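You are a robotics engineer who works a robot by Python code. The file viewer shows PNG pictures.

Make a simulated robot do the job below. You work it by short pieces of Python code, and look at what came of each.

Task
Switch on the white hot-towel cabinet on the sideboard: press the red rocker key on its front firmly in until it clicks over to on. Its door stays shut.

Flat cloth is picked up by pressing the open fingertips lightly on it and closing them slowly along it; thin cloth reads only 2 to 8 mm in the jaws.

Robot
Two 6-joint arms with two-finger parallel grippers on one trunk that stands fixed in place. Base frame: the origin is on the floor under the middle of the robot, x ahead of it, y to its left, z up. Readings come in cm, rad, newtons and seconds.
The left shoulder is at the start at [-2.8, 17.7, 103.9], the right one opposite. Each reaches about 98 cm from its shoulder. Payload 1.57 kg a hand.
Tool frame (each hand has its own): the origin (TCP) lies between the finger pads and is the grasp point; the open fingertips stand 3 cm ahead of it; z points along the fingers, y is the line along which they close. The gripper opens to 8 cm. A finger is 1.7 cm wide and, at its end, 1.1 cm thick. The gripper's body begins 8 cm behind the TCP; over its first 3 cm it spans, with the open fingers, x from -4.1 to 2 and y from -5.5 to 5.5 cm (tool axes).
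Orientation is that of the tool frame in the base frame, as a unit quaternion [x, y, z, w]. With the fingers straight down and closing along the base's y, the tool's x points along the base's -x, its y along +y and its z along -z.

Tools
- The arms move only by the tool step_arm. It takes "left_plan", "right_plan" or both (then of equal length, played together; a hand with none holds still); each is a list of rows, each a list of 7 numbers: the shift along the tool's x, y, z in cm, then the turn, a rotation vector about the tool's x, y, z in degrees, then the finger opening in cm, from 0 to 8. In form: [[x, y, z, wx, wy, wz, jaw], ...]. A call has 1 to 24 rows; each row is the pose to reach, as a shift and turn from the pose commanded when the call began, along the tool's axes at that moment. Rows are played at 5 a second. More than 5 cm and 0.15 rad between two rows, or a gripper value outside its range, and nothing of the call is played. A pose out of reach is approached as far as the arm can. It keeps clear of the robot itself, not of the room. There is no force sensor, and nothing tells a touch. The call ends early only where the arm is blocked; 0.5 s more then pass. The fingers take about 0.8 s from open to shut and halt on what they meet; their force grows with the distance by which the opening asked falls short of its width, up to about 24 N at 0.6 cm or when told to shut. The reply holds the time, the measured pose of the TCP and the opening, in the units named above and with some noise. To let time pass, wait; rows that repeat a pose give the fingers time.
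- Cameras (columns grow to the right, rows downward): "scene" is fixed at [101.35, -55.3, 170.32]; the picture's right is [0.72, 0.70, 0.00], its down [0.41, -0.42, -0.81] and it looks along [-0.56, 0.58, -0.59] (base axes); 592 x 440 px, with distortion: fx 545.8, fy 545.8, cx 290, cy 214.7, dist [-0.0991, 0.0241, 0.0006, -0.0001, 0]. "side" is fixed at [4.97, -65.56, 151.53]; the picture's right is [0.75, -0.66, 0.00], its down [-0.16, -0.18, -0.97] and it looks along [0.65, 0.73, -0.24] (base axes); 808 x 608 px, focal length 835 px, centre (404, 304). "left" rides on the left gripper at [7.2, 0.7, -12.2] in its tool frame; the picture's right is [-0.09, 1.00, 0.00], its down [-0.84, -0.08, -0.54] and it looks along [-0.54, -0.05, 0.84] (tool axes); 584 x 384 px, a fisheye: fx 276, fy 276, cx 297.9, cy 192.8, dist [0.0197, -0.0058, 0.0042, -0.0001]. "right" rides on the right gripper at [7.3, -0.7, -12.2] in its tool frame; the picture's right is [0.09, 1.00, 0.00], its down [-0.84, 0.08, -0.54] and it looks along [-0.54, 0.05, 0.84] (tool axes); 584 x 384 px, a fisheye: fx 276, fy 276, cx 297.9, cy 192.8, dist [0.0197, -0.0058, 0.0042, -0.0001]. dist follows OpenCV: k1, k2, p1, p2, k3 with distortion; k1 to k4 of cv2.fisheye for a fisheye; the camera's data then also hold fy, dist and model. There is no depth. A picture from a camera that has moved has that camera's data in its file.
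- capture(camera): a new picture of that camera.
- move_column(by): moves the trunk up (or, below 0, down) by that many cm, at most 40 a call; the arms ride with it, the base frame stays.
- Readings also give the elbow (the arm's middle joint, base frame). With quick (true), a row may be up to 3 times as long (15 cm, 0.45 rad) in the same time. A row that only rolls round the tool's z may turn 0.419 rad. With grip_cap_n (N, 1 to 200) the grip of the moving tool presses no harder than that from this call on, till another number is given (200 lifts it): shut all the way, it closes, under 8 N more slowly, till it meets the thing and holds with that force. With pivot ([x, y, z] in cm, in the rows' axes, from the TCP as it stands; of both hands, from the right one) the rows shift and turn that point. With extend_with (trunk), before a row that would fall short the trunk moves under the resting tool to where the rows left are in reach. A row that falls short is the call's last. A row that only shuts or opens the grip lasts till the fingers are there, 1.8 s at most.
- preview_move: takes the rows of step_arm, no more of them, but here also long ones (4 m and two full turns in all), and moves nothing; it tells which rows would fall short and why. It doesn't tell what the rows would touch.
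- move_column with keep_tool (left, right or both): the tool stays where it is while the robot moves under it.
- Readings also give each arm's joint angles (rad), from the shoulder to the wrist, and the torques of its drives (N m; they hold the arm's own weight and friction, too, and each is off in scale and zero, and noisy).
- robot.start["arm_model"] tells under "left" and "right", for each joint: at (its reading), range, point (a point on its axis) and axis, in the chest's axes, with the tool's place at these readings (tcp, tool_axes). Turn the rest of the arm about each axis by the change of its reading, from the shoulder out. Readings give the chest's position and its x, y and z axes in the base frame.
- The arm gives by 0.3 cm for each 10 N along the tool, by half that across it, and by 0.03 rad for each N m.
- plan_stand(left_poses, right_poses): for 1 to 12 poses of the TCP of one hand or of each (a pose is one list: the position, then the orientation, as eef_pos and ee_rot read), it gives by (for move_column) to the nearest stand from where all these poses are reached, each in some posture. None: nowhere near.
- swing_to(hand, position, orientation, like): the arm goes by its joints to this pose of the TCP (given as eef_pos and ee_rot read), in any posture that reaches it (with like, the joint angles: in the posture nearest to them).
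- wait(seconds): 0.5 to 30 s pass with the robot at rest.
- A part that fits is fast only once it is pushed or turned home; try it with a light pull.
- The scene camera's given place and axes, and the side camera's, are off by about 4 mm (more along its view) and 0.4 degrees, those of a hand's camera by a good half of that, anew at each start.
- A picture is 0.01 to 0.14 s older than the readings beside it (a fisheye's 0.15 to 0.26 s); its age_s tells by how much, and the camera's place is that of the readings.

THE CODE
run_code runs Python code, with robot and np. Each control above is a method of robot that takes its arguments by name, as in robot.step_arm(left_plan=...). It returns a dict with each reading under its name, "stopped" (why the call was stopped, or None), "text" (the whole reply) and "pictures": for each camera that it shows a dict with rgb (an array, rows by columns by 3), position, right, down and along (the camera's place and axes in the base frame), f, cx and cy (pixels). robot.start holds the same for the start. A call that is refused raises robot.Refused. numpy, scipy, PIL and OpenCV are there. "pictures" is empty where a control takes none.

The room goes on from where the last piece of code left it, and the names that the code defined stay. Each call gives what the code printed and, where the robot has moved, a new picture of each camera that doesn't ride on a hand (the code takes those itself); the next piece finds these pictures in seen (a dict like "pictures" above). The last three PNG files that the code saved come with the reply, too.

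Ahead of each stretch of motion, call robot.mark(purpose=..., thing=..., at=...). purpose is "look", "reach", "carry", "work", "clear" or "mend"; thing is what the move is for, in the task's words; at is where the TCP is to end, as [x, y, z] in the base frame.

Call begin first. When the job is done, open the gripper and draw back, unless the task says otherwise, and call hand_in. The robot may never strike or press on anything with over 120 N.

Request:
begin()

```text
The code runs in /workdir/runs/start0.
time: 0.0
left_eef_pos: [40.91, 6.87, 135.25]
left_ee_rot: [0.001, 1.0, 0.0, -0.001]
left_width: 8.0
left_joint angles: [-0.274, 0.281, 0.0, 0.714, -0.024, 1.487, 0.274]
left_joint torques: [-0.7, -14.3, -0.38, -7.33, -0.08, 0.19, 0.05]
left_elbow: [8.98, 15.2, 135.93]
right_eef_pos: [30.42, -17.45, 138.64]
right_ee_rot: [0.0, 1.0, 0.0, 0.0]
right_width: 8.01
right_joint angles: [-0.01, -0.033, 0.0, 0.653, 0.0, 1.484, 0.01]
right_joint torques: [-0.3, -8.37, -0.08, -7.73, -0.04, 0.12, 0.04]
right_elbow: [-1.08, -17.69, 138.08]
trunk travel left (down, up): [-31.7, 1.0]
chest position: [-5.73, 0.07, 104.17]
chest axes: [[0.9962, 0.0002, -0.0869], [-0.0002, 1.0, 0.0], [0.0869, 0.0, 0.9962]]
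at 0 s; pictures: scene, side
```

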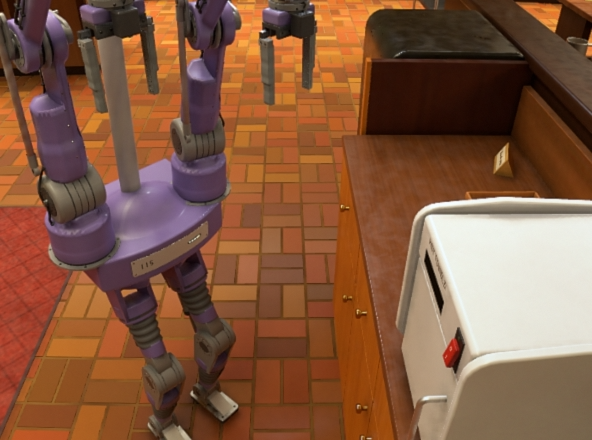

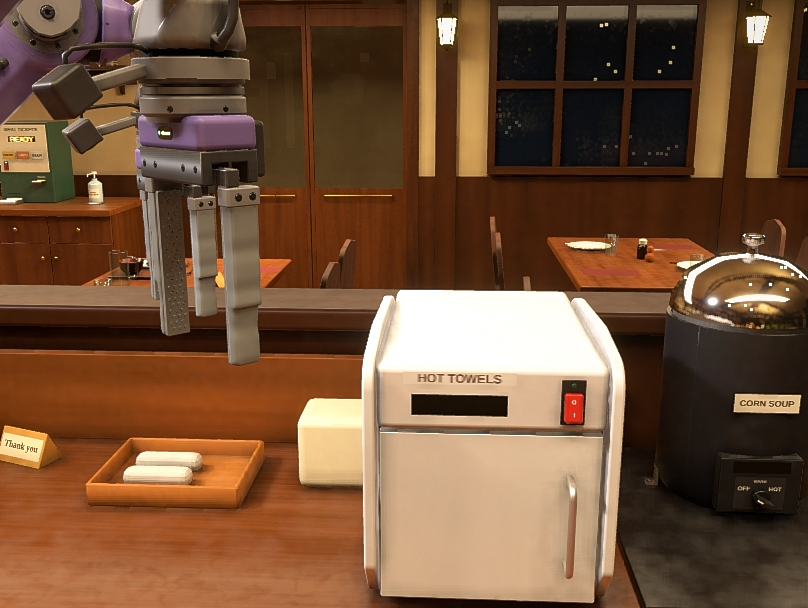

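```python
import cv2
from PIL import Image
print(robot.start.keys())
print({k:v for k,v in robot.start.items() if k not in('pictures',)})
P=robot.start['pictures']
for k,v in P.items(): print(k,{a:b for a,b in v.items() if a!='rgb'})
def crop(p,x0,y0,x1,y1,s,name):
    im=Image.fromarray(p['rgb']).crop((x0,y0,x1,y1)).resize(((x1-x0)*s,(y1-y0)*s),Image.BICUBIC); im.save(name)
crop(P['scene'],420,310,490,400,10,'a.png')
crop(P['side'],540,365,610,440,12,'b.png')
```

```text
dict_keys(['stopped', 'text', 'time', 'left_eef_pos', 'left_ee_rot', 'left_width', 'left_joint angles', 'left_joint torques', 'left_elbow', 'right_eef_pos', 'right_ee_rot', 'right_width', 'right_joint angles', 'right_joint torques', 'right_elbow', 'trunk travel left (down, up)', 'chest position', 'chest axes', 'pictures', 'arm_model'])
{'stopped': None, 'text': 'time: 0.0\nleft_eef_pos: [40.91, 6.87, 135.25]\nleft_ee_rot: [0.001, 1.0, 0.0, -0.001]\nleft_width: 8.0\nleft_joint angles: [-0.274, 0.281, 0.0, 0.714, -0.024, 1.487, 0.274]\nleft_joint torques: [-0.7, -14.3, -0.38, -7.33, -0.08, 0.19, 0.05]\nleft_elbow: [8.98, 15.2, 135.93]\nright_eef_pos: [30.42, -17.45, 138.64]\nright_ee_rot: [0.0, 1.0, 0.0, 0.0]\nright_width: 8.01\nright_joint angles: [-0.01, -0.033, 0.0, 0.653, 0.0, 1.484, 0.01]\nright_joint torques: [-0.3, -8.37, -0.08, -7.73, -0.04, 0.12, 0.04]\nright_elbow: [-1.08, -17.69, 138.08]\ntrunk travel left (down, up): [-31.7, 1.0]\nchest position: [-5.73, 0.07, 104.17]\nchest axes: [[0.9962, 0.0002, -0.0869], [-0.0002, 1.0, 0.0], [0.0869, 0.0, 0.9962]]', 'time': 0.0, 'left_eef_pos': [40.91, 6.87, 135.25], 'left_ee_rot': [0.001, 1.0, 0.0, -0.001], 'left_width': 8.0, 'left_joint angles': [-0.274, 0.281, 0.0, 0.714, -0.024, 1.487, 0.274], 'left_joint torques': [-0.7, -14.3, -0.38, -7.33, -0.08, 0.19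, 0.05], 'left_elbow': [8.98, 15.2, 135.93], 'right_eef_pos': [30.42, -17.45, 138.64], 'right_ee_rot': [0.0, 1.0, 0.0, 0.0], 'right_width': 8.01, 'right_joint angles': [-0.01, -0.033, 0.0, 0.653, 0.0, 1.484, 0.01], 'right_joint torques': [-0.3, -8.37, -0.08, -7.73, -0.04, 0.12, 0.04], 'right_elbow': [-1.08, -17.69, 138.08], 'trunk travel left (down, up)': [-31.7, 1.0], 'chest position': [-5.73, 0.07, 104.17], 'chest axes': [[0.9962, 0.0002, -0.0869], [-0.0002, 1.0, 0.0], [0.0869, 0.0, 0.9962]], 'arm_model': {'left': {'at': [-0.27367, 0.28152, 0.0, 0.71419, -0.02374, 1.48702, 0.27489], 'range': [[-2.25147, 2.25147], [-0.90757, 1.46608], [0.0, 0.0], [0.48869, 2.9147], [-2.86234, 2.86234], [-2.00713, 2.00713], [-3.00197, 3.00197]], 'point': [[3.0, 17.66, -16.19], [3.0, 17.66, 0.0], [5.76, 16.88, 9.89], [12.18, 15.08, 32.97], [32.16, 9.47, 56.91], [41.79, 6.77, 56.91], [42.35, 6.77, 50.43]], 'axis': [[0.0, 0.0, 1.0], [0.0, 0.0, 0.0], [0.0, 0.0, 0.0], [0.0, 0.0, 0.0], [-0.9628, 0.2703, 0.0], [0.2702, 0.9625, 0.0236], [-0.0869, -0.0001, 0.9962]], 'slides': [False, False, False, False, False, False, False], 'tcp': [43.7, 6.77, 34.99], 'tool_axes': [[-0.9962, -0.0002, -0.0869], [-0.0002, 1.0, 0.0001], [0.0869, 0.0001, -0.9962]]}, 'right': {'at': [-0.01012, -0.03334, 0.0, 0.65223, -0.0007, 1.48318, 0.0096], 'range': [[-2.25147, 2.25147], [-0.90757, 1.46608], [0.0, 0.0], [0.48869, 2.9147], [-2.86234, 2.86234], [-2.00713, 2.00713], [-3.00197, 3.00197]], 'point': [[3.0, -17.66, -16.19], [3.0, -17.66, 0.0], [2.66, -17.66, 10.29], [1.85, -17.67, 34.3], [21.08, -17.47, 59.48], [31.08, -17.37, 59.48], [31.65, -17.37, 53.0]], 'axis': [[0.0, 0.0, -1.0], [0.0, 0.0, 0.0], [0.0, 0.0, 0.0], [0.0, 0.0, 0.0], [1.0, 0.0102, 0.0], [-0.0102, 0.9999, -0.0008], [0.0874, 0.0001, -0.9962]], 'slides':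 [False, False, False, False, False, False, False], 'tcp': [33.0, -17.37, 37.56], 'tool_axes': [[-0.9962, -0.0005, -0.0874], [-0.0005, 1.0, 0.0001], [0.0874, 0.0001, -0.9962]]}}}
scene {'position': array([101.35, -55.3 , 170.32]), 'right': array([0.7178, 0.6963, 0.    ]), 'down': array([ 0.4115, -0.4242, -0.8066]), 'along': array([-0.5616,  0.579 , -0.591 ]), 'f': 545.8, 'cx': 290.0, 'cy': 214.7, 'fy': 545.8, 'dist': array([-0.0991,  0.0241,  0.0006, -0.0001,  0.    ]), 'model': 'radial', 'age_s': 0.05}
right {'position': array([ 23.02, -18.1 , 150.74]), 'right': array([-0.0931,  0.9957,  0.0011]), 'down': array([0.8367, 0.0776, 0.5421]), 'along': array([ 0.5397,  0.0514, -0.8403]), 'f': 276.0, 'cx': 297.9, 'cy': 192.8, 'fy': 276.0, 'dist': array([ 0.0197, -0.0058,  0.0042, -0.0001]), 'model': 'fisheye', 'age_s': 0.214}
left {'position': array([ 33.51,   7.41, 147.27]), 'right': array([ 9.160e-02,  9.958e-01, -6.000e-04]), 'down': array([ 0.8365, -0.0766,  0.5426]), 'along': array([ 0.5403, -0.0503, -0.84  ]), 'f': 276.0, 'cx': 297.9, 'cy': 192.8, 'fy': 276.0, 'dist': array([ 0.0197, -0.0058,  0.0042, -0.0001]), 'model': 'fisheye', 'age_s': 0.198}
side {'position': array([  4.97, -65.56, 151.53]), 'right': array([ 0.7471, -0.6647,  0.    ]), 'down': array([-0.1602, -0.18  , -0.9705]), 'along': array([ 0.6451,  0.7251, -0.2409]), 'f': 835.2, 'cx': 404.0, 'cy': 304.0, 'age_s': 0.032}
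at 0 s; pictures: a.png, b.png
```

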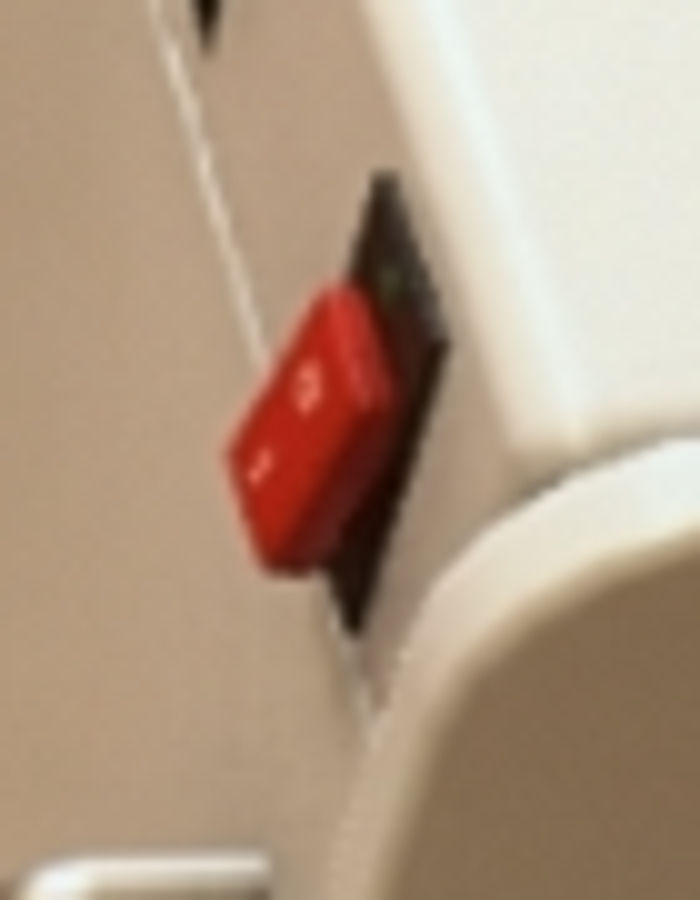

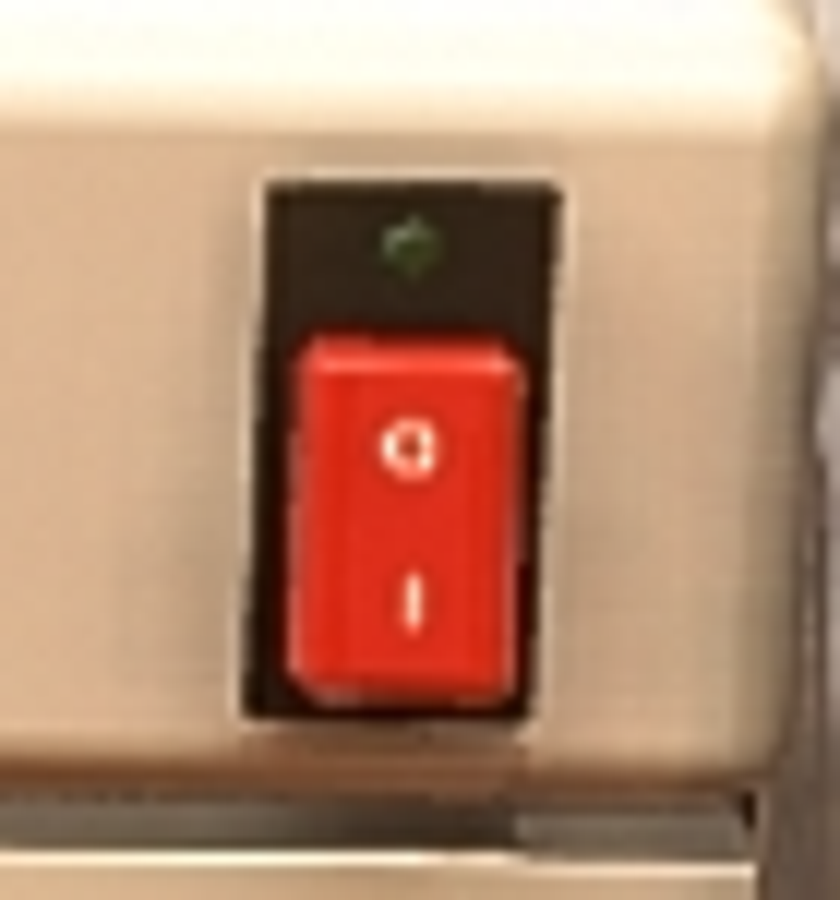

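```python
def ray(p,u,v):
    K=np.array([[p['f'],0,p['cx']],[0,p.get('fy',p['f']),p['cy']],[0,0,1.]])
    pt=np.array([[[u,v]]],float)
    if p.get('model')=='fisheye': x,y=cv2.fisheye.undistortPoints(pt,K,np.array(p['dist']))[0,0]
    elif 'dist' in p: x,y=cv2.undistortPoints(pt,K,np.array(p['dist']))[0,0]
    else: x,y=(u-p['cx'])/p['f'],(v-p['cy'])/p['f']
    d=x*np.array(p['right'])+y*np.array(p['down'])+np.array(p['along'])
    return np.array(p['position'],float),d/np.linalg.norm(d)
def proj(p,X):
    X=np.atleast_2d(X)-p['position']; c=np.stack([X@p['right'],X@p['down'],X@p['along']],1)
    K=np.array([[p['f'],0,p['cx']],[0,p.get('fy',p['f']),p['cy']],[0,0,1.]])
    if p.get('model')=='fisheye': return cv2.fisheye.projectPoints(c[None],np.zeros(3),np.zeros(3),K,np.array(p['dist']))[0][0]
    return cv2.projectPoints(c,np.zeros(3),np.zeros(3),K,np.array(p.get('dist',np.zeros(5))))[0][:,0]
def tri(rs):
    A=sum(np.eye(3)-np.outer(d,d) for o,d in rs); b=sum((np.eye(3)-np.outer(d,d))@o for o,d in rs)
    X=np.linalg.solve(A,b); return X,[np.linalg.norm(np.cross(X-o,d)) for o,d in rs]
sa=lambda x,y:(420+x/10-.5,310+y/10-.5)
sb=lambda x,y:(540+x/12-.5,365+y/12-.5)
pts={'O':(sa(306,390),sb(409,448)),'I':(sa(260,468),sb(413,602)),'led':(sa(390,283),sb(410,247)),
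'bTL':(sa(378,172),sb(266,183)),'bTR':(sa(448,342),sb(563,185)),'bBR':(sa(353,637),sb(530,720)),
'kBL':(sa(226,457),sb(293,685)),'kBR':(sa(265,572),sb(512,690)),'kTL':(sa(328,288),sb(302,367)),'kTR':(sa(372,405),sb(520,370)),
'dispTL':((425,250),(411.5,394.5)),'dispTR':((443,301),(507.5,395.5))}
T={}
for k,(a,b) in pts.items():
    X,e=tri([ray(P['scene'],*a),ray(P['side'],*b)]);T[k]=X;print(k,X.round(2),np.round(e,2))
for k in('right','left'): Image.fromarray(P[k]['rgb']).resize((1168,768),Image.BICUBIC).save(k+'.png')
crop(P['scene'],380,190,592,440,4,'a.png')
```

```text
O [ 84.2   -7.77 115.32] [0.18 0.18]
I [ 83.99  -8.05 113.81] [0.16 0.16]
led [ 84.69  -7.24 117.26] [0.12 0.12]
bTL [ 83.76  -6.15 117.83] [0.18 0.18]
bTR [ 85.93  -8.17 117.89] [0.11 0.11]
bBR [ 85.87  -8.21 112.08] [0.15 0.15]
kBL [ 83.21  -7.27 112.81] [0.24 0.24]
kBR [ 84.69  -8.79 112.91] [0.13 0.13]
kTL [ 83.74  -6.71 116.03] [0.16 0.16]
kTR [ 85.24  -8.23 116.12] [0.07 0.07]
dispTL [ 70.82   6.86 115.45] [0.24 0.24]
dispTR [ 79.12  -1.47 115.73] [0.07 0.07]
at 0 s; pictures: right.png, left.png, a.png
```

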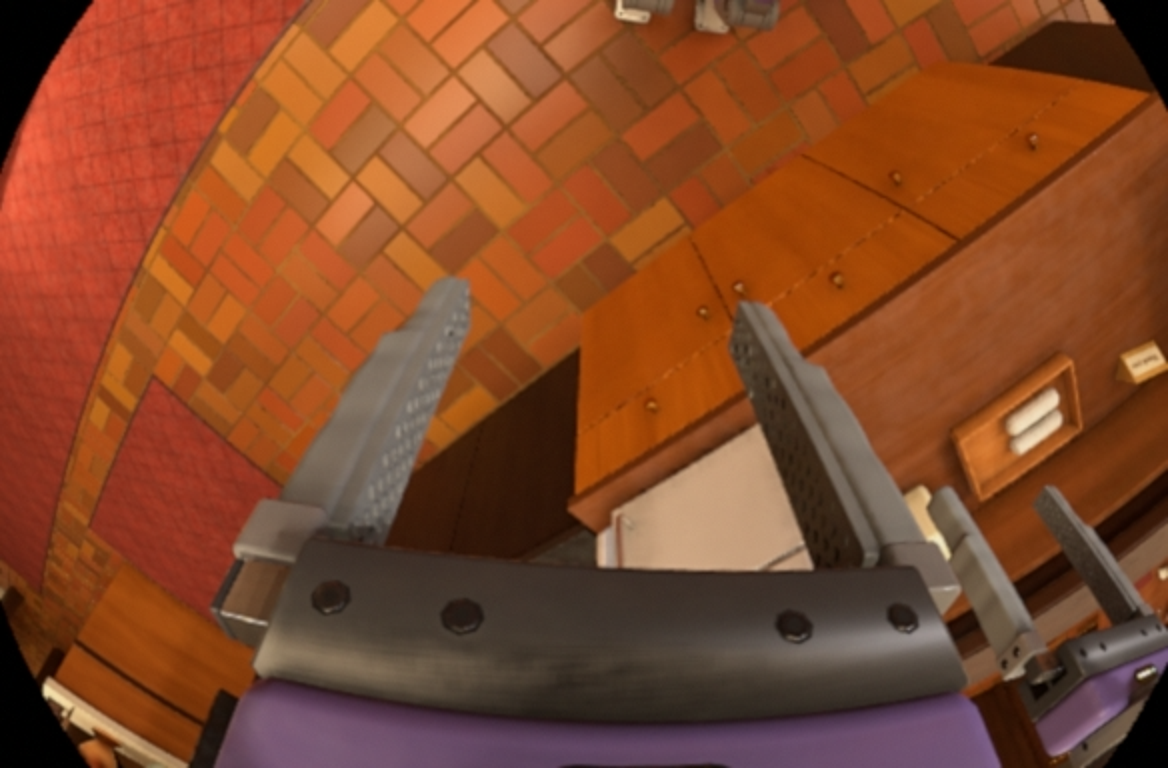

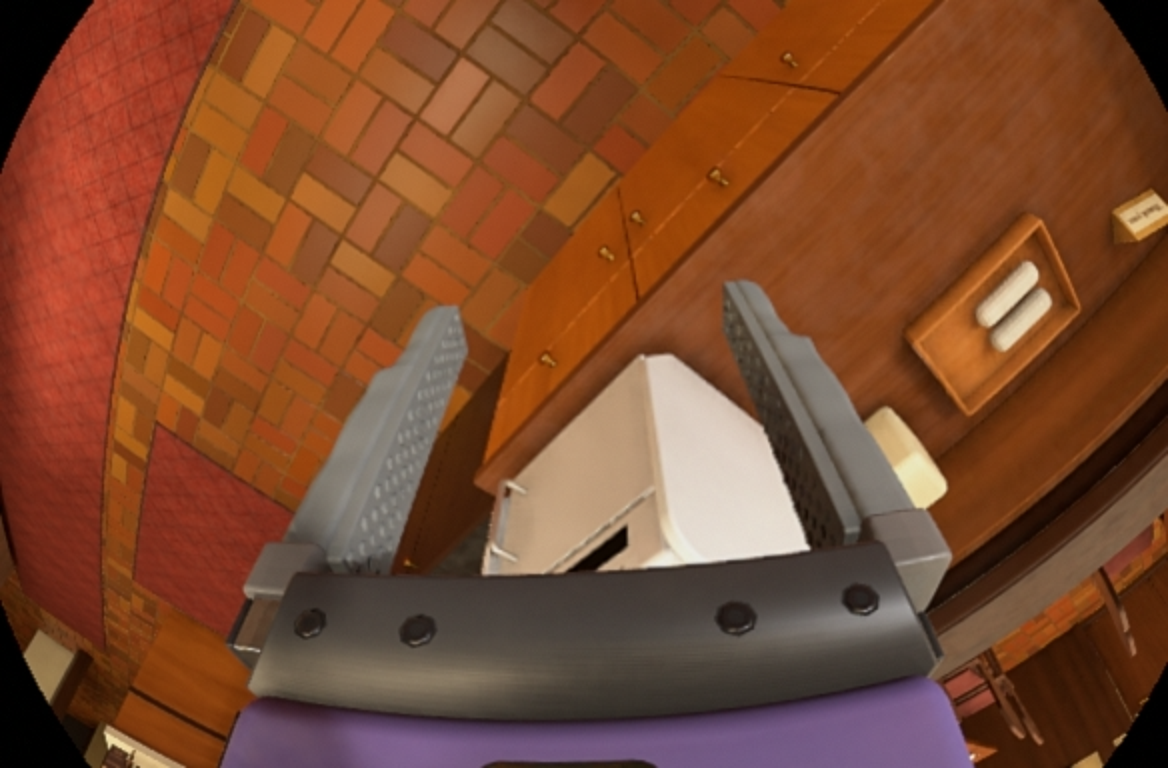

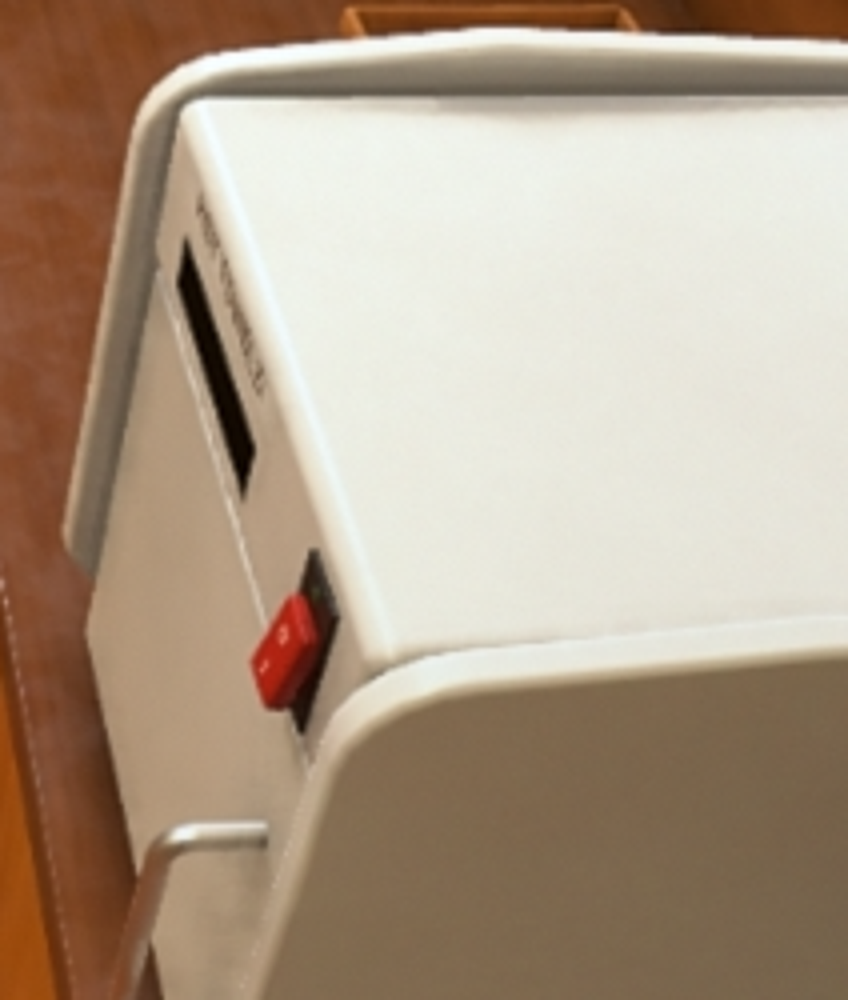

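```python
from scipy.spatial.transform import Rotation as Rot, Slerp
n=np.array([1,1,0])/2**.5; lat=np.array([-1,1,0])/2**.5; up=np.array([0,0,1.])
def ori(pitch,yaw=45):
    a=np.radians(yaw);p=np.radians(pitch)
    z=np.array([np.cos(a)*np.cos(p),np.sin(a)*np.cos(p),-np.sin(p)]); y=np.array([-np.sin(a),np.cos(a),0]); x=np.cross(y,z)
    return Rot.from_matrix(np.stack([x,y,z],1))
for k in T: print(k,round(T[k]@n,2),round(T[k]@lat,2),round(T[k][2],2))
key=np.array([83.97,-8.05,113.3])
p0=np.array(robot.start['right_eef_pos']);R0=Rot.from_quat(robot.start['right_ee_rot'])
def row(p,R,j,p0,R0): return list(R0.inv().apply(p-p0))+list((R0.inv()*R).as_rotvec(degrees=True))+[j]
for pit in (0,10,20,30):
    R=ori(pit);z=R.as_matrix()[:,2]
    poses=[list(key-3*z+n*d)+list(R.as_quat()) for d in(-8,0,2)]
    try: print(pit,robot.plan_stand(right_poses=poses)['text'])
    except Exception as e: print(pit,e)
    r=robot.preview_move(right_plan=[row(np.array(q[:3]),R,0,p0,R0) for q in poses]);print(r['text'])
```

```text
O 54.05 -65.03 115.32
I 53.69 -65.08 113.81
led 54.77 -65.01 117.26
bTL 54.88 -63.57 117.83
bTR 54.98 -66.54 117.89
bBR 54.91 -66.52 112.08
kBL 53.7 -63.98 112.81
kBR 53.67 -66.1 112.91
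kTL 54.46 -63.96 116.03
kTR 54.46 -66.09 116.12
dispTL 54.93 -45.23 115.45
dispTR 54.91 -56.99 115.73
0 by: 0.0
every row is in reach
10 by: None
every row is in reach
20 by: None
every row is in reach
30 by: None
right hand would fall short: row 3 (row 3: the arm is stretched; short by 1.5 cm and 0.0 rad; no clear posture reaches the last pose from here; it does with the tool turned by [-0.192, -0.192, -0.454] rad about the base axes; with extend_with the robot looks for a place from which the rows are in reach)
at 0 s; pictures: scene, side
```

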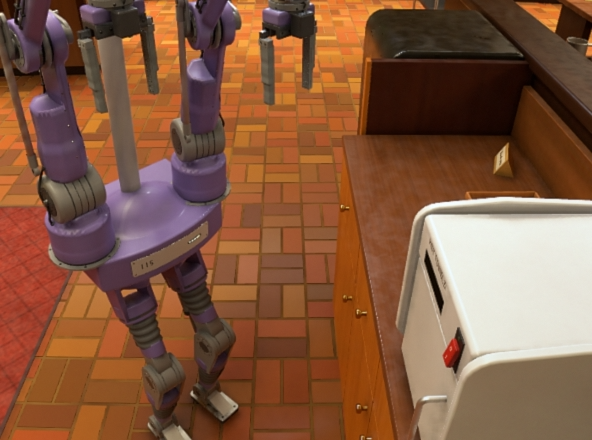

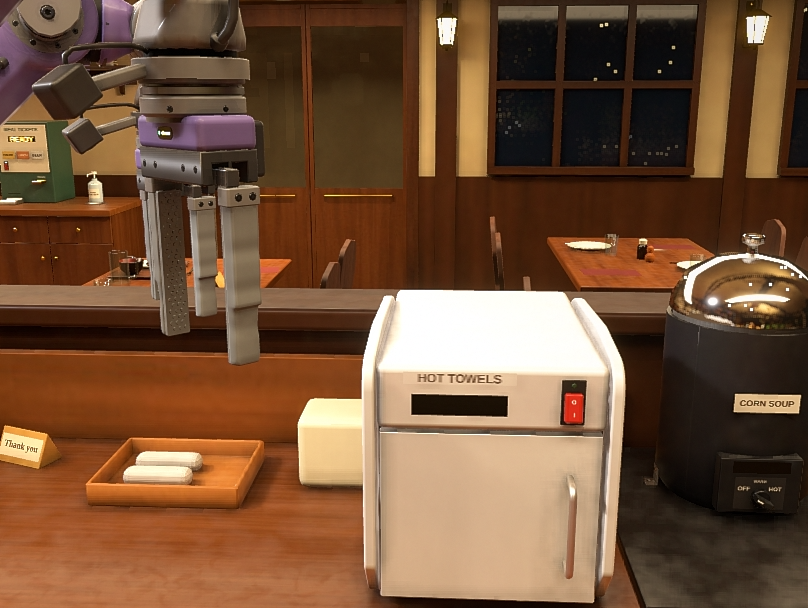

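```python
Rg=ori(0)
key=53.7*n-65.05*lat+113.3*up
stand=key-3*n-4*n
ctrl=stand-14*n+2*up
N=22
sl=Slerp([0,1],Rot.concatenate([R0,Rg]))
rows=[];ps=[]
def ease(t): return 0.5*t+0.5*(3*t*t-2*t**3)
for i in range(1,N+1):
    t=i/N; s=3*t*t-2*t**3; s=0.3*t+0.7*s
    p=(1-s)**2*p0+2*s*(1-s)*ctrl+s*s*stand
    R=sl(min(1,s))
    rows.append(row(p,R,max(0,8*(1-t/0.6)),p0,R0));ps.append(p)
ps=np.array(ps);print(np.linalg.norm(np.diff(np.vstack([p0,ps]),axis=0),axis=1).round(2))
rs=Rot.from_rotvec(np.array(rows)[:,3:6],degrees=True);print((rs[:-1].inv()*rs[1:]).magnitude().round(3))
print(ps.round(1))
print(robot.preview_move(right_plan=rows))
```

```text
[1.61 2.28 2.84 3.28 3.61 3.82 3.93 3.94 3.86 3.71 3.5  3.24 2.95 2.65
 2.35 2.05 1.76 1.49 1.23 0.99 0.75 0.51]
[0.044 0.056 0.067 0.077 0.085 0.092 0.097 0.101 0.104 0.105 0.105 0.104
 0.101 0.097 0.092 0.085 0.077 0.067 0.056 0.044 0.031]
[[ 31.8 -17.6 137.8]
 [ 33.7 -17.9 136.6]
 [ 36.2 -18.2 135.2]
 [ 39.  -18.5 133.5]
 [ 42.1 -18.8 131.7]
 [ 45.4 -19.1 129.8]
 [ 48.8 -19.2 127.8]
 [ 52.2 -19.4 125.9]
 [ 55.6 -19.4 124. ]
 [ 58.8 -19.3 122.3]
 [ 61.9 -19.  120.6]
 [ 64.8 -18.7 119.2]
 [ 67.4 -18.3 117.9]
 [ 69.8 -17.7 116.8]
 [ 71.8 -17.1 115.8]
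 [ 73.6 -16.5 115.1]
 [ 75.1 -15.8 114.5]
 [ 76.3 -15.1 114. ]
 [ 77.3 -14.4 113.7]
 [ 78.1 -13.8 113.5]
 [ 78.7 -13.3 113.4]
 [ 79.  -13.  113.3]]
{'stopped': None, 'text': 'every row is in reach', 'every row is in reach': '', 'pictures': {}}
at 0 s; pictures: scene, side
```

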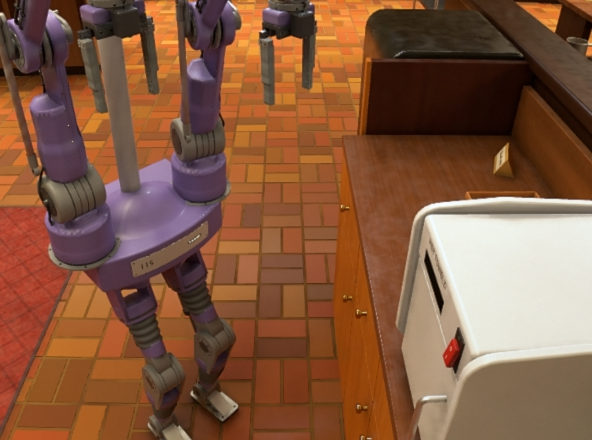

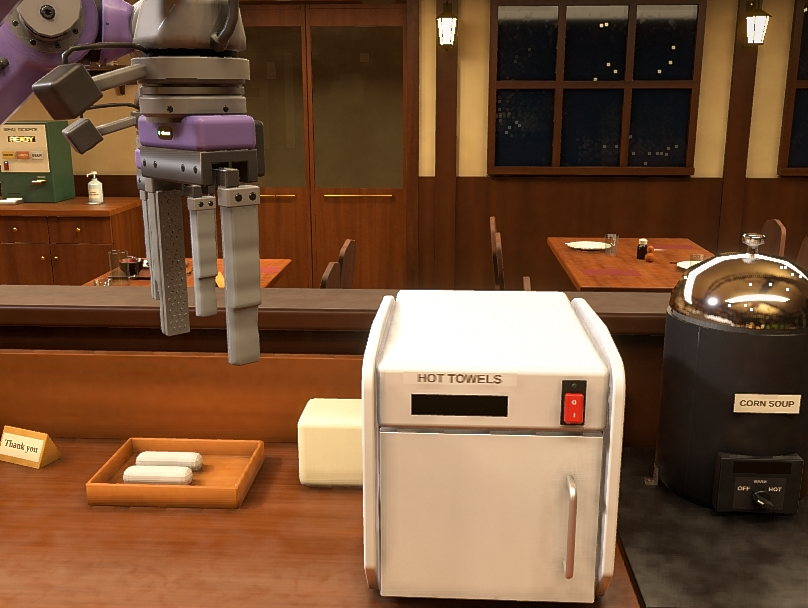

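```python
robot.mark(purpose="reach",thing="red rocker key of the hot-towel cabinet",at=[float(x) for x in stand])
r=robot.step_arm(right_plan=rows);print(r['text'])
C={c:robot.capture(camera=c)['pictures'][c] for c in('right','scene','side')}
Image.fromarray(C['right']['rgb']).resize((1168,768),Image.BICUBIC).save('right.png')
crop(C['scene'],370,300,490,400,8,'a.png')
crop(C['side'],520,355,640,475,8,'b.png')
print(stand,Rg.as_quat())
```

```text
time: 4.9
left_eef_pos: [40.92, 6.87, 135.25]
left_ee_rot: [0.001, 1.0, 0.0, -0.001]
left_width: 8.0
left_joint angles: [-0.274, 0.281, 0.0, 0.714, -0.024, 1.487, 0.274]
left_joint torques: [-0.56, -14.17, -0.42, -7.18, -0.05, 0.22, 0.06]
left_elbow: [8.98, 15.2, 135.93]
right_eef_pos: [79.02, -12.84, 113.42]
right_ee_rot: [-0.273, 0.653, 0.271, 0.653]
right_width: 0.03
right_joint angles: [0.164, 0.831, 0.0, 1.822, 1.646, 0.956, -1.677]
right_joint torques: [0.5, -23.39, -0.09, -10.6, 0.83, 0.3, 0.04]
right_elbow: [24.22, -21.92, 124.74]
right joints allow a turn about the tool's z of: [4.538, -1.222]
trunk travel left (down, up): [-31.7, 1.0]
chest position: [-5.73, 0.07, 104.18]
chest axes: [[0.9962, 0.0, -0.087], [0.0, 1.0, 0.0], [0.087, 0.0, 0.9962]]
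[ 79.0191828  -12.97540943 113.3       ] [-0.27059805  0.65328148  0.27059805  0.65328148]
at 5 s; pictures: scene, side, right.png, a.png, b.png
```

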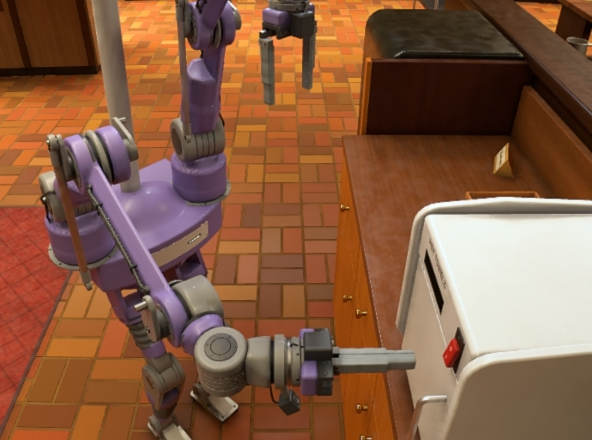

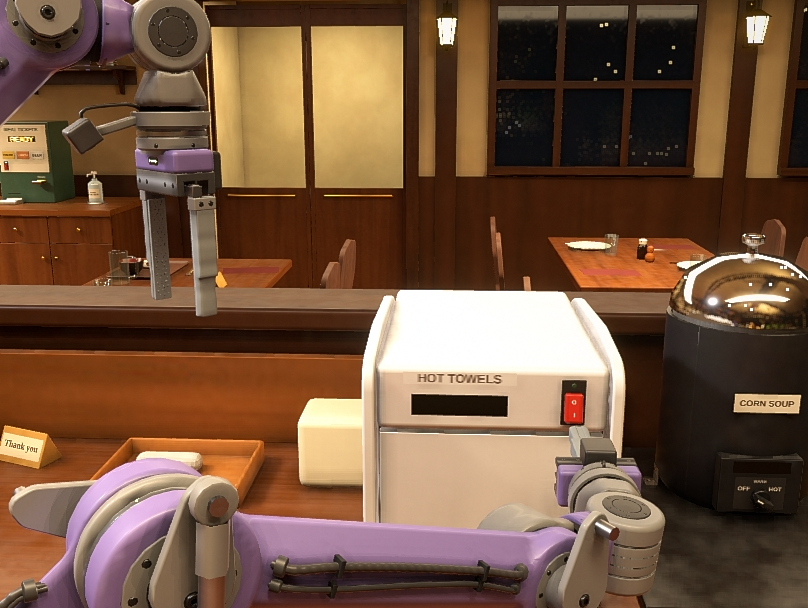

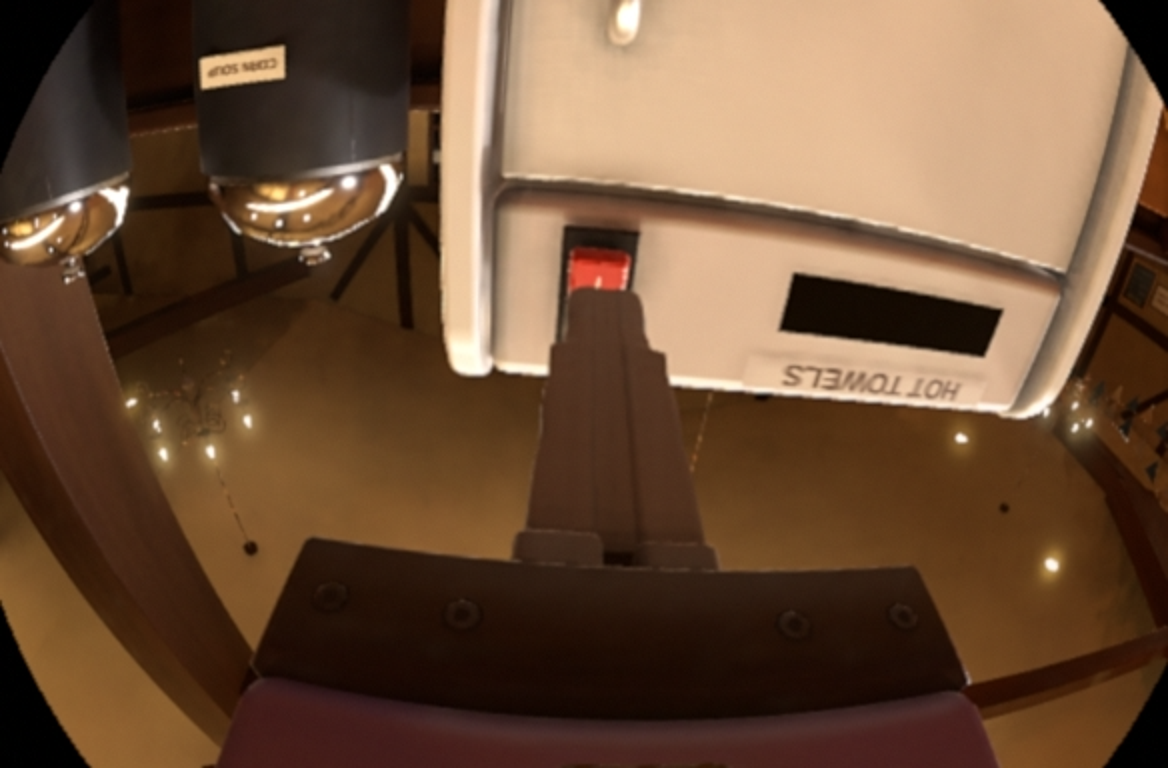

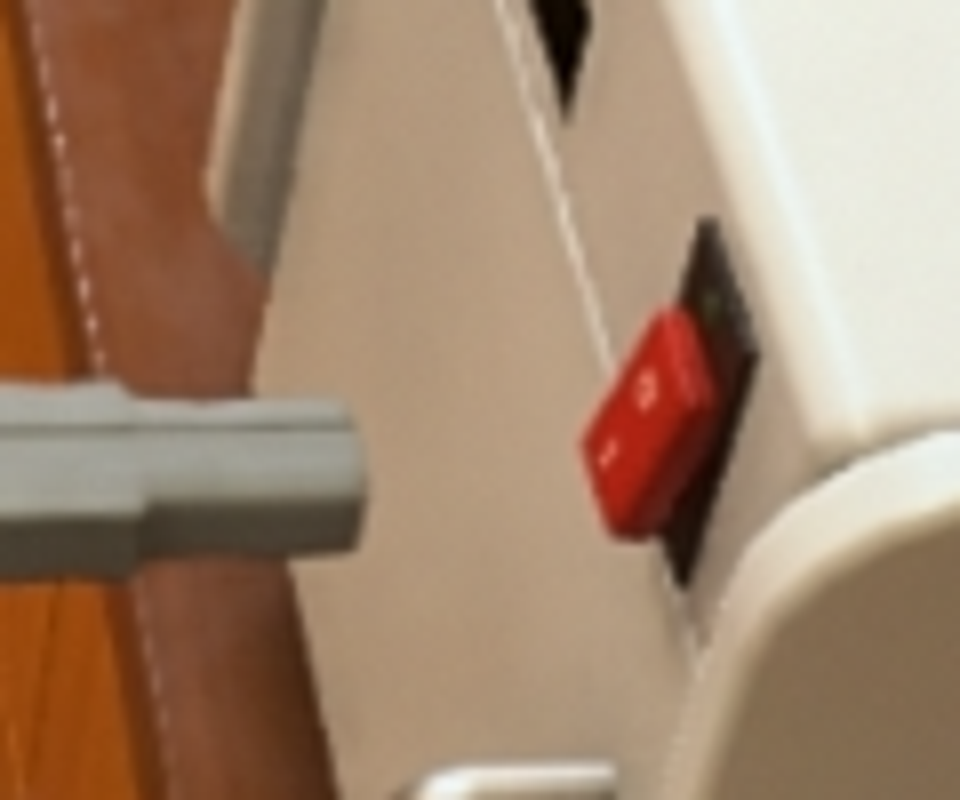

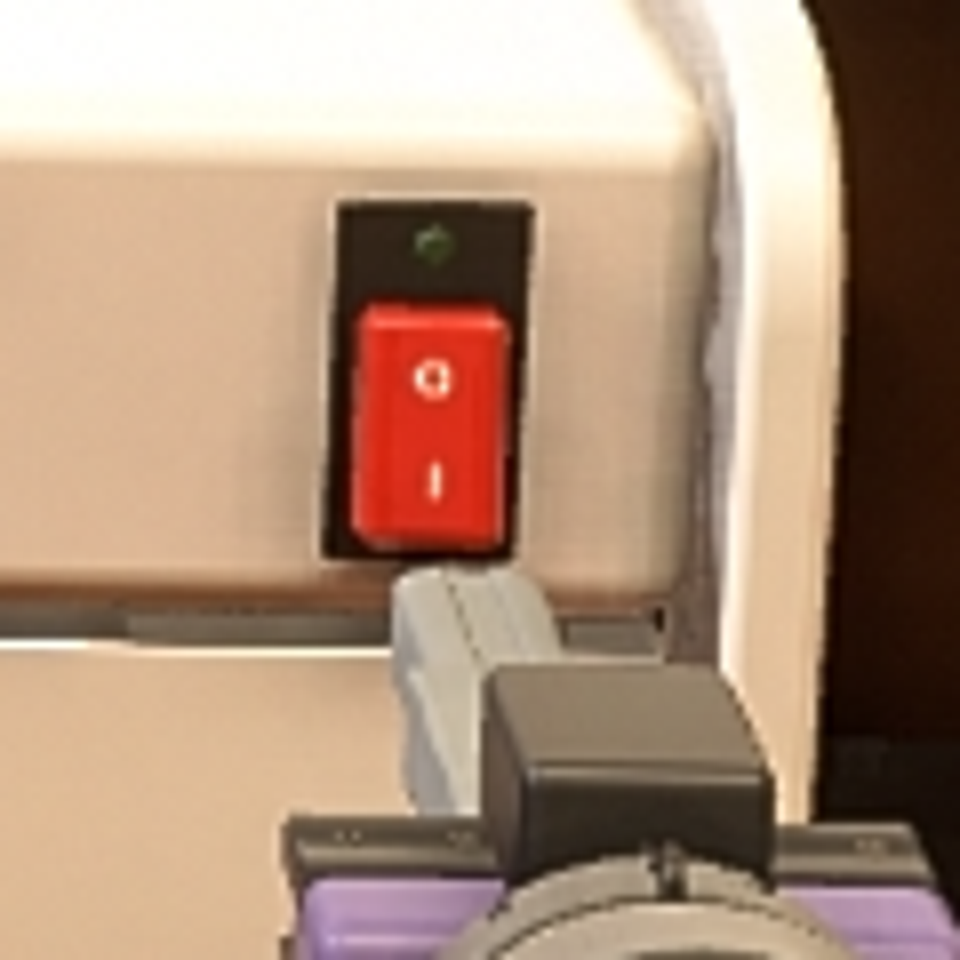

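```python
sa2=lambda x,y:(370+x/8-.5,300+y/8-.5)
sb2=lambda x,y:(520+x/8-.5,355+y/8-.5)
sr=lambda x,y:(x/2-.5,y/2-.5)
f=lambda X:np.round([X@n,X@lat,X[2]],2)
X,e=tri([ray(C['scene'],*sa2(352,428)),ray(C['side'],*sb2(446,568))]);print('tip top',f(X),e)
pm=np.array(r['right_eef_pos']);Rm=Rot.from_quat(r['right_ee_rot'])
print('tip top model',f(pm+Rm.apply([-.85,0,3])))
for k in('I','kBL','kBR','dispTL','dispTR'): print(k,(proj(C['right'],T[k])+.5)*2)
print('tip bottom in hand cam',(proj(C['right'],pm+Rm.apply([.85,0,3]))+.5)*2)
for k,uv in dict(dispTL=(985,356),dispTR=(780,330),kBL=(628,265),kBR=(571,262)).items():
    X,e=tri([ray(C['right'],*sr(*uv)),ray(P['scene'],*pts[k][0]),ray(P['side'],*pts[k][1])]);print(k,f(X),np.round(e,2),f(T[k]))
crop(C['right'],260,95,340,175,11,'a.png')
```

```text
tip top [ 49.48 -64.65 114.1 ] [np.float64(0.16085723394069226), np.float64(0.1608572339407132)]
tip top model [ 49.8  -64.94 114.27]
I [[589.00753155 281.93115799]]
kBL [[621.22883048 259.54200153]]
kBR [[563.42351372 257.5169682 ]]
dispTL [[980.41665997 352.40402584]]
dispTR [[773.04087137 331.8318133 ]]
tip bottom in hand cam [[595.92744874 292.46225033]]
dispTL [ 54.81 -45.18 115.48] [0.17 0.3  0.23] [ 54.93 -45.23 115.45]
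dispTR [ 54.92 -56.86 115.65] [0.17 0.1  0.16] [ 54.91 -56.99 115.73]
kBL [ 53.63 -63.89 112.87] [0.2  0.34 0.17] [ 53.7  -63.98 112.81]
kBR [ 53.63 -66.   112.96] [0.2  0.23 0.07] [ 53.67 -66.1  112.91]
at 5 s; pictures: a.png
```

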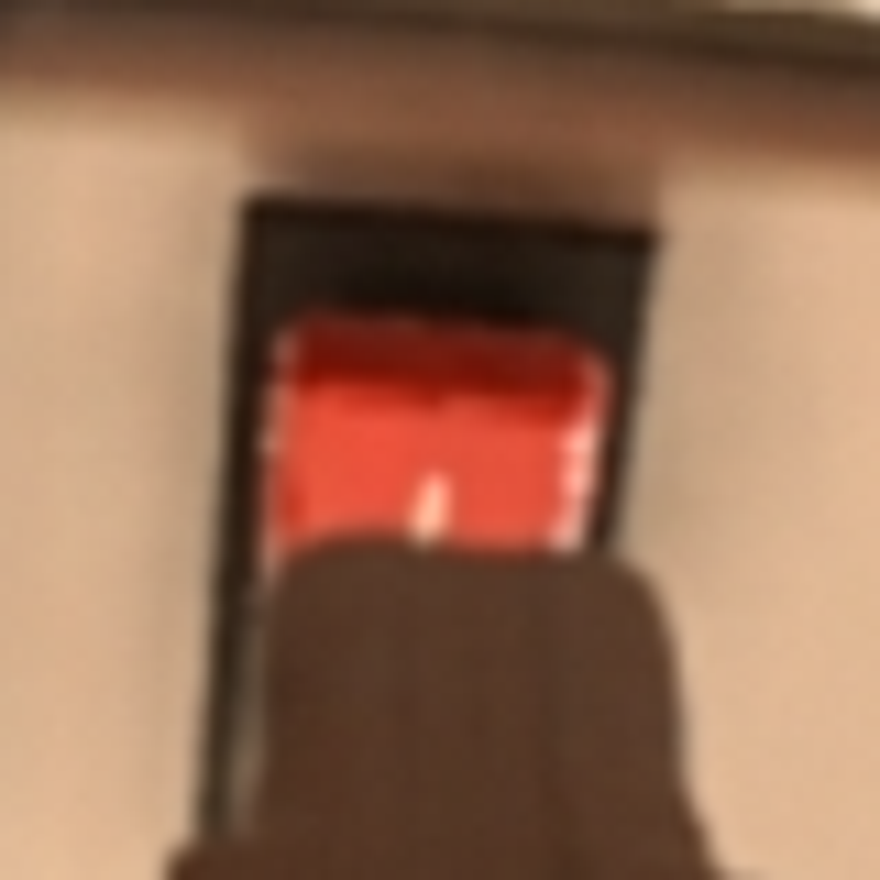

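```python
end=stand+Rg.apply([0.15,-0.3,5.2])
robot.mark(purpose="work",thing="red rocker key of the hot-towel cabinet",at=[float(x) for x in end])
rows=[[0.07,-0.13,1.0,0,0,0,0],[0.15,-0.3,2.3,0,0,0,0],[0.15,-0.3,3.3,0,0,0,0],[0.15,-0.3,4.0,0,0,0,0],[0.15,-0.3,4.5,0,0,0,0],[0.15,-0.3,4.9,0,0,0,0],[0.15,-0.3,5.2,0,0,0,0]]
r=robot.step_arm(right_plan=rows);print(r['text'],r['stopped'])
print(f(np.array(r['right_eef_pos'])),f(end))
def look():
    C={c:robot.capture(camera=c)['pictures'][c] for c in('right','scene','side')}
    crop(C['right'],240,90,370,220,7,'right.png')
    crop(C['scene'],400,305,490,395,10,'a.png')
    crop(C['side'],520,355,640,475,8,'b.png');return C
C=look()
```

```text
time: 6.6
left_eef_pos: [40.61, 6.57, 135.37]
left_ee_rot: [0.001, 1.0, 0.0, 0.0]
left_width: 8.0
left_joint angles: [-0.274, 0.284, 0.0, 0.71, -0.024, 1.487, 0.276]
left_joint torques: [-0.59, -13.51, -0.47, -7.49, -0.09, 0.16, 0.06]
left_elbow: [8.98, 15.2, 135.93]
right_eef_pos: [82.32, -10.23, 113.07]
right_ee_rot: [-0.275, 0.653, 0.272, 0.651]
right_width: 0.03
right_joint angles: [0.115, 0.944, 0.0, 1.724, 1.641, 0.909, -1.679]
right_joint torques: [-7.08, -24.76, -0.1, -14.96, 2.54, -0.6, 0.03]
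right_elbow: [26.37, -21.27, 121.41]
right joints allow a turn about the tool's z of: [4.538, -1.222]
trunk travel left (down, up): [-31.7, 1.0]
chest position: [-6.0, -0.22, 104.09]
chest axes: [[0.9963, 0.0, -0.0859], [0.0001, 1.0, 0.0014], [0.0859, -0.0014, 0.9963]] None
[ 50.98 -65.44 113.07] [ 51.9  -65.35 113.15]
at 7 s; pictures: scene, side, right.png, a.png, b.png
```

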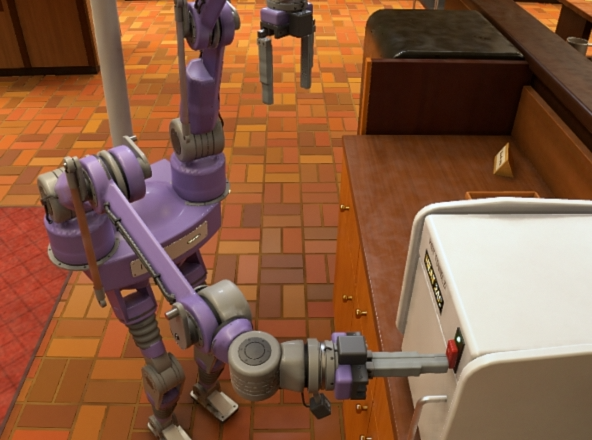

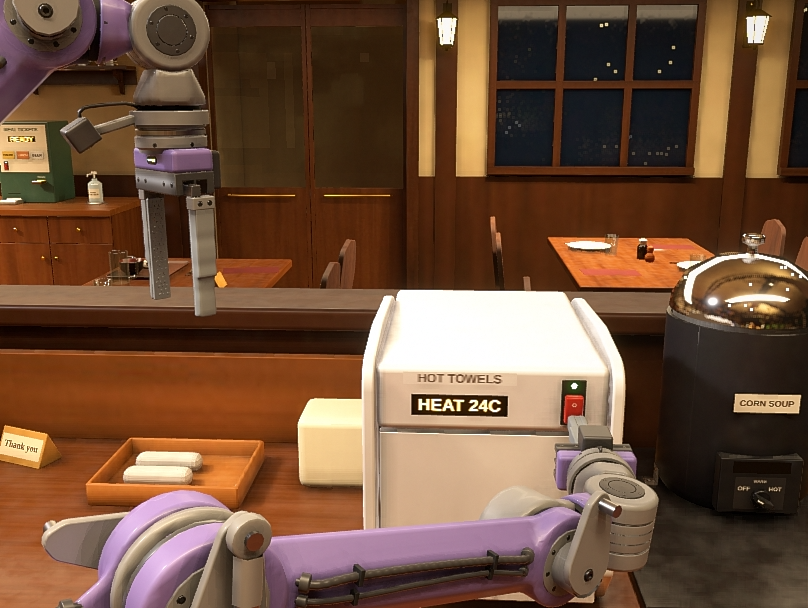

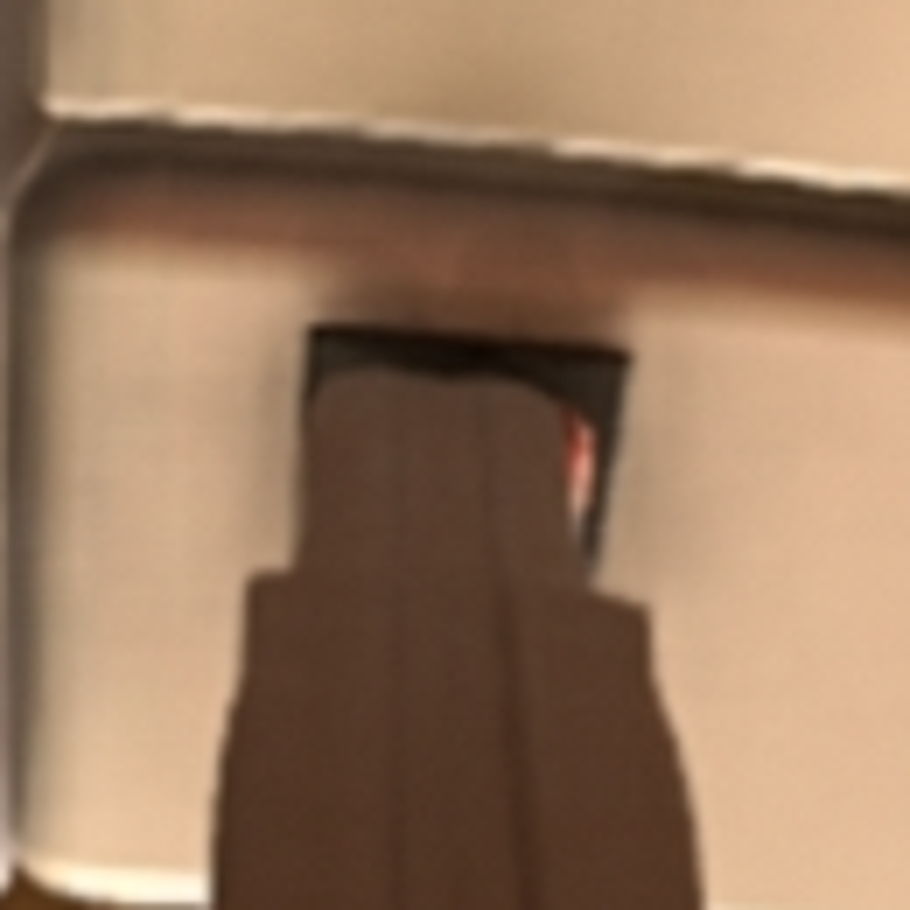

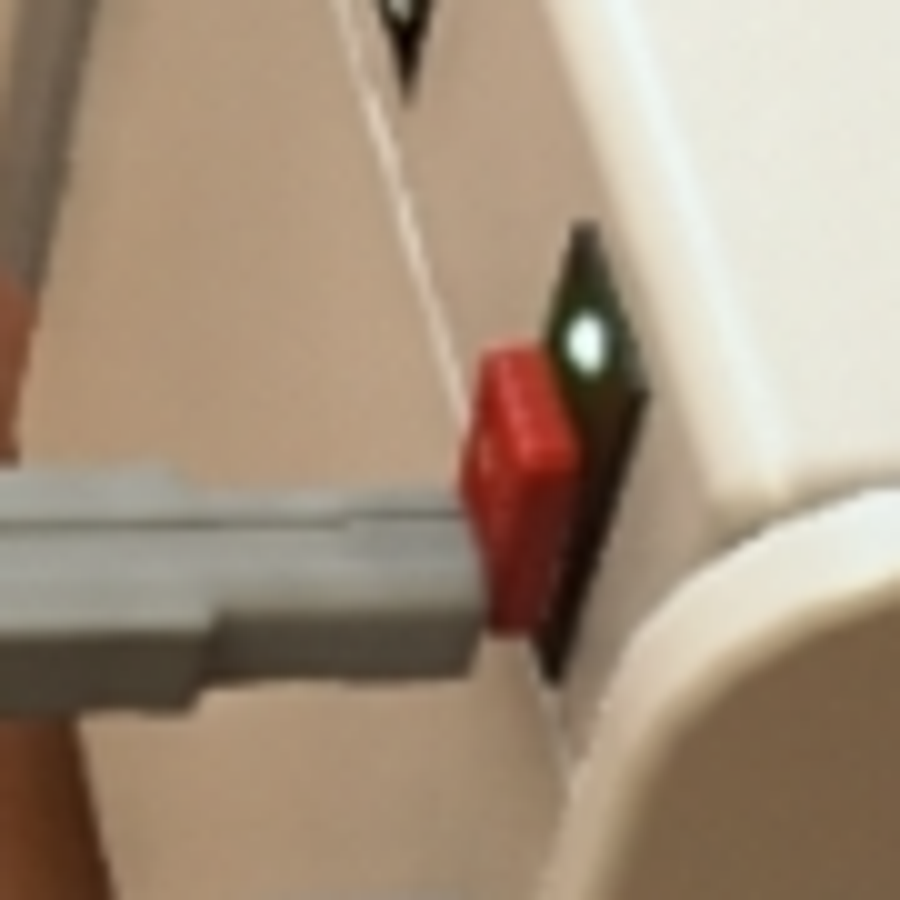

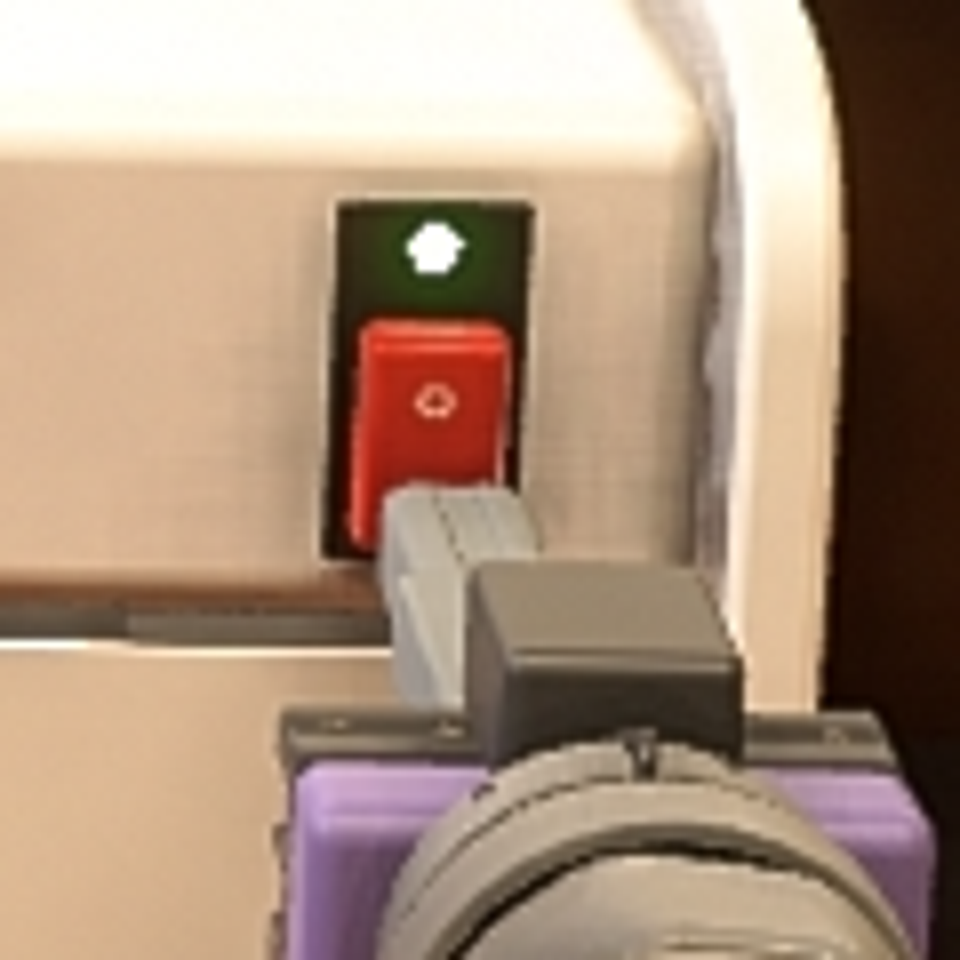

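```python
back=end-15*n
rows=[[0,0,-d,0,0,0,j] for d,j in[(1.2,0),(3.5,0),(6.5,1.5),(9.8,4),(12.5,6.5),(14.2,8),(15,8)]]
pv=robot.preview_move(right_plan=rows)['text'];print(pv)
if pv.startswith('every'):
    robot.mark(purpose="clear",thing="red rocker key of the hot-towel cabinet",at=[float(x) for x in back])
    r=robot.step_arm(right_plan=rows);print(r['text'],r['stopped'])
    C=look()
    Image.fromarray(C['right']['rgb']).resize((1168,768),Image.BICUBIC).save('right.png')
```

```text
every row is in reach
time: 8.4
left_eef_pos: [40.93, 6.79, 135.16]
left_ee_rot: [0.001, 1.0, 0.0, -0.001]
left_width: 8.0
left_joint angles: [-0.274, 0.281, 0.0, 0.714, -0.024, 1.487, 0.274]
left_joint torques: [-0.82, -14.08, -0.37, -7.54, -0.11, 0.17, 0.08]
left_elbow: [9.1, 15.06, 135.8]
right_eef_pos: [72.38, -20.01, 113.16]
right_ee_rot: [-0.27, 0.654, 0.269, 0.653]
right_width: 7.98
right_joint angles: [0.297, 0.693, 0.0, 1.957, 1.639, 1.084, -1.665]
right_joint torques: [0.38, -21.48, -0.14, -9.63, 0.89, 0.25, 0.02]
right_elbow: [20.39, -24.12, 128.56]
right joints allow a turn about the tool's z of: [4.538, -1.222]
trunk travel left (down, up): [-31.7, 1.0]
chest position: [-5.68, -0.05, 104.04]
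chest axes: [[0.9962, -0.0001, -0.087], [0.0001, 1.0, 0.0], [0.087, 0.0, 0.9962]] None
at 8 s; pictures: scene, side, a.png, b.png, right.png
```

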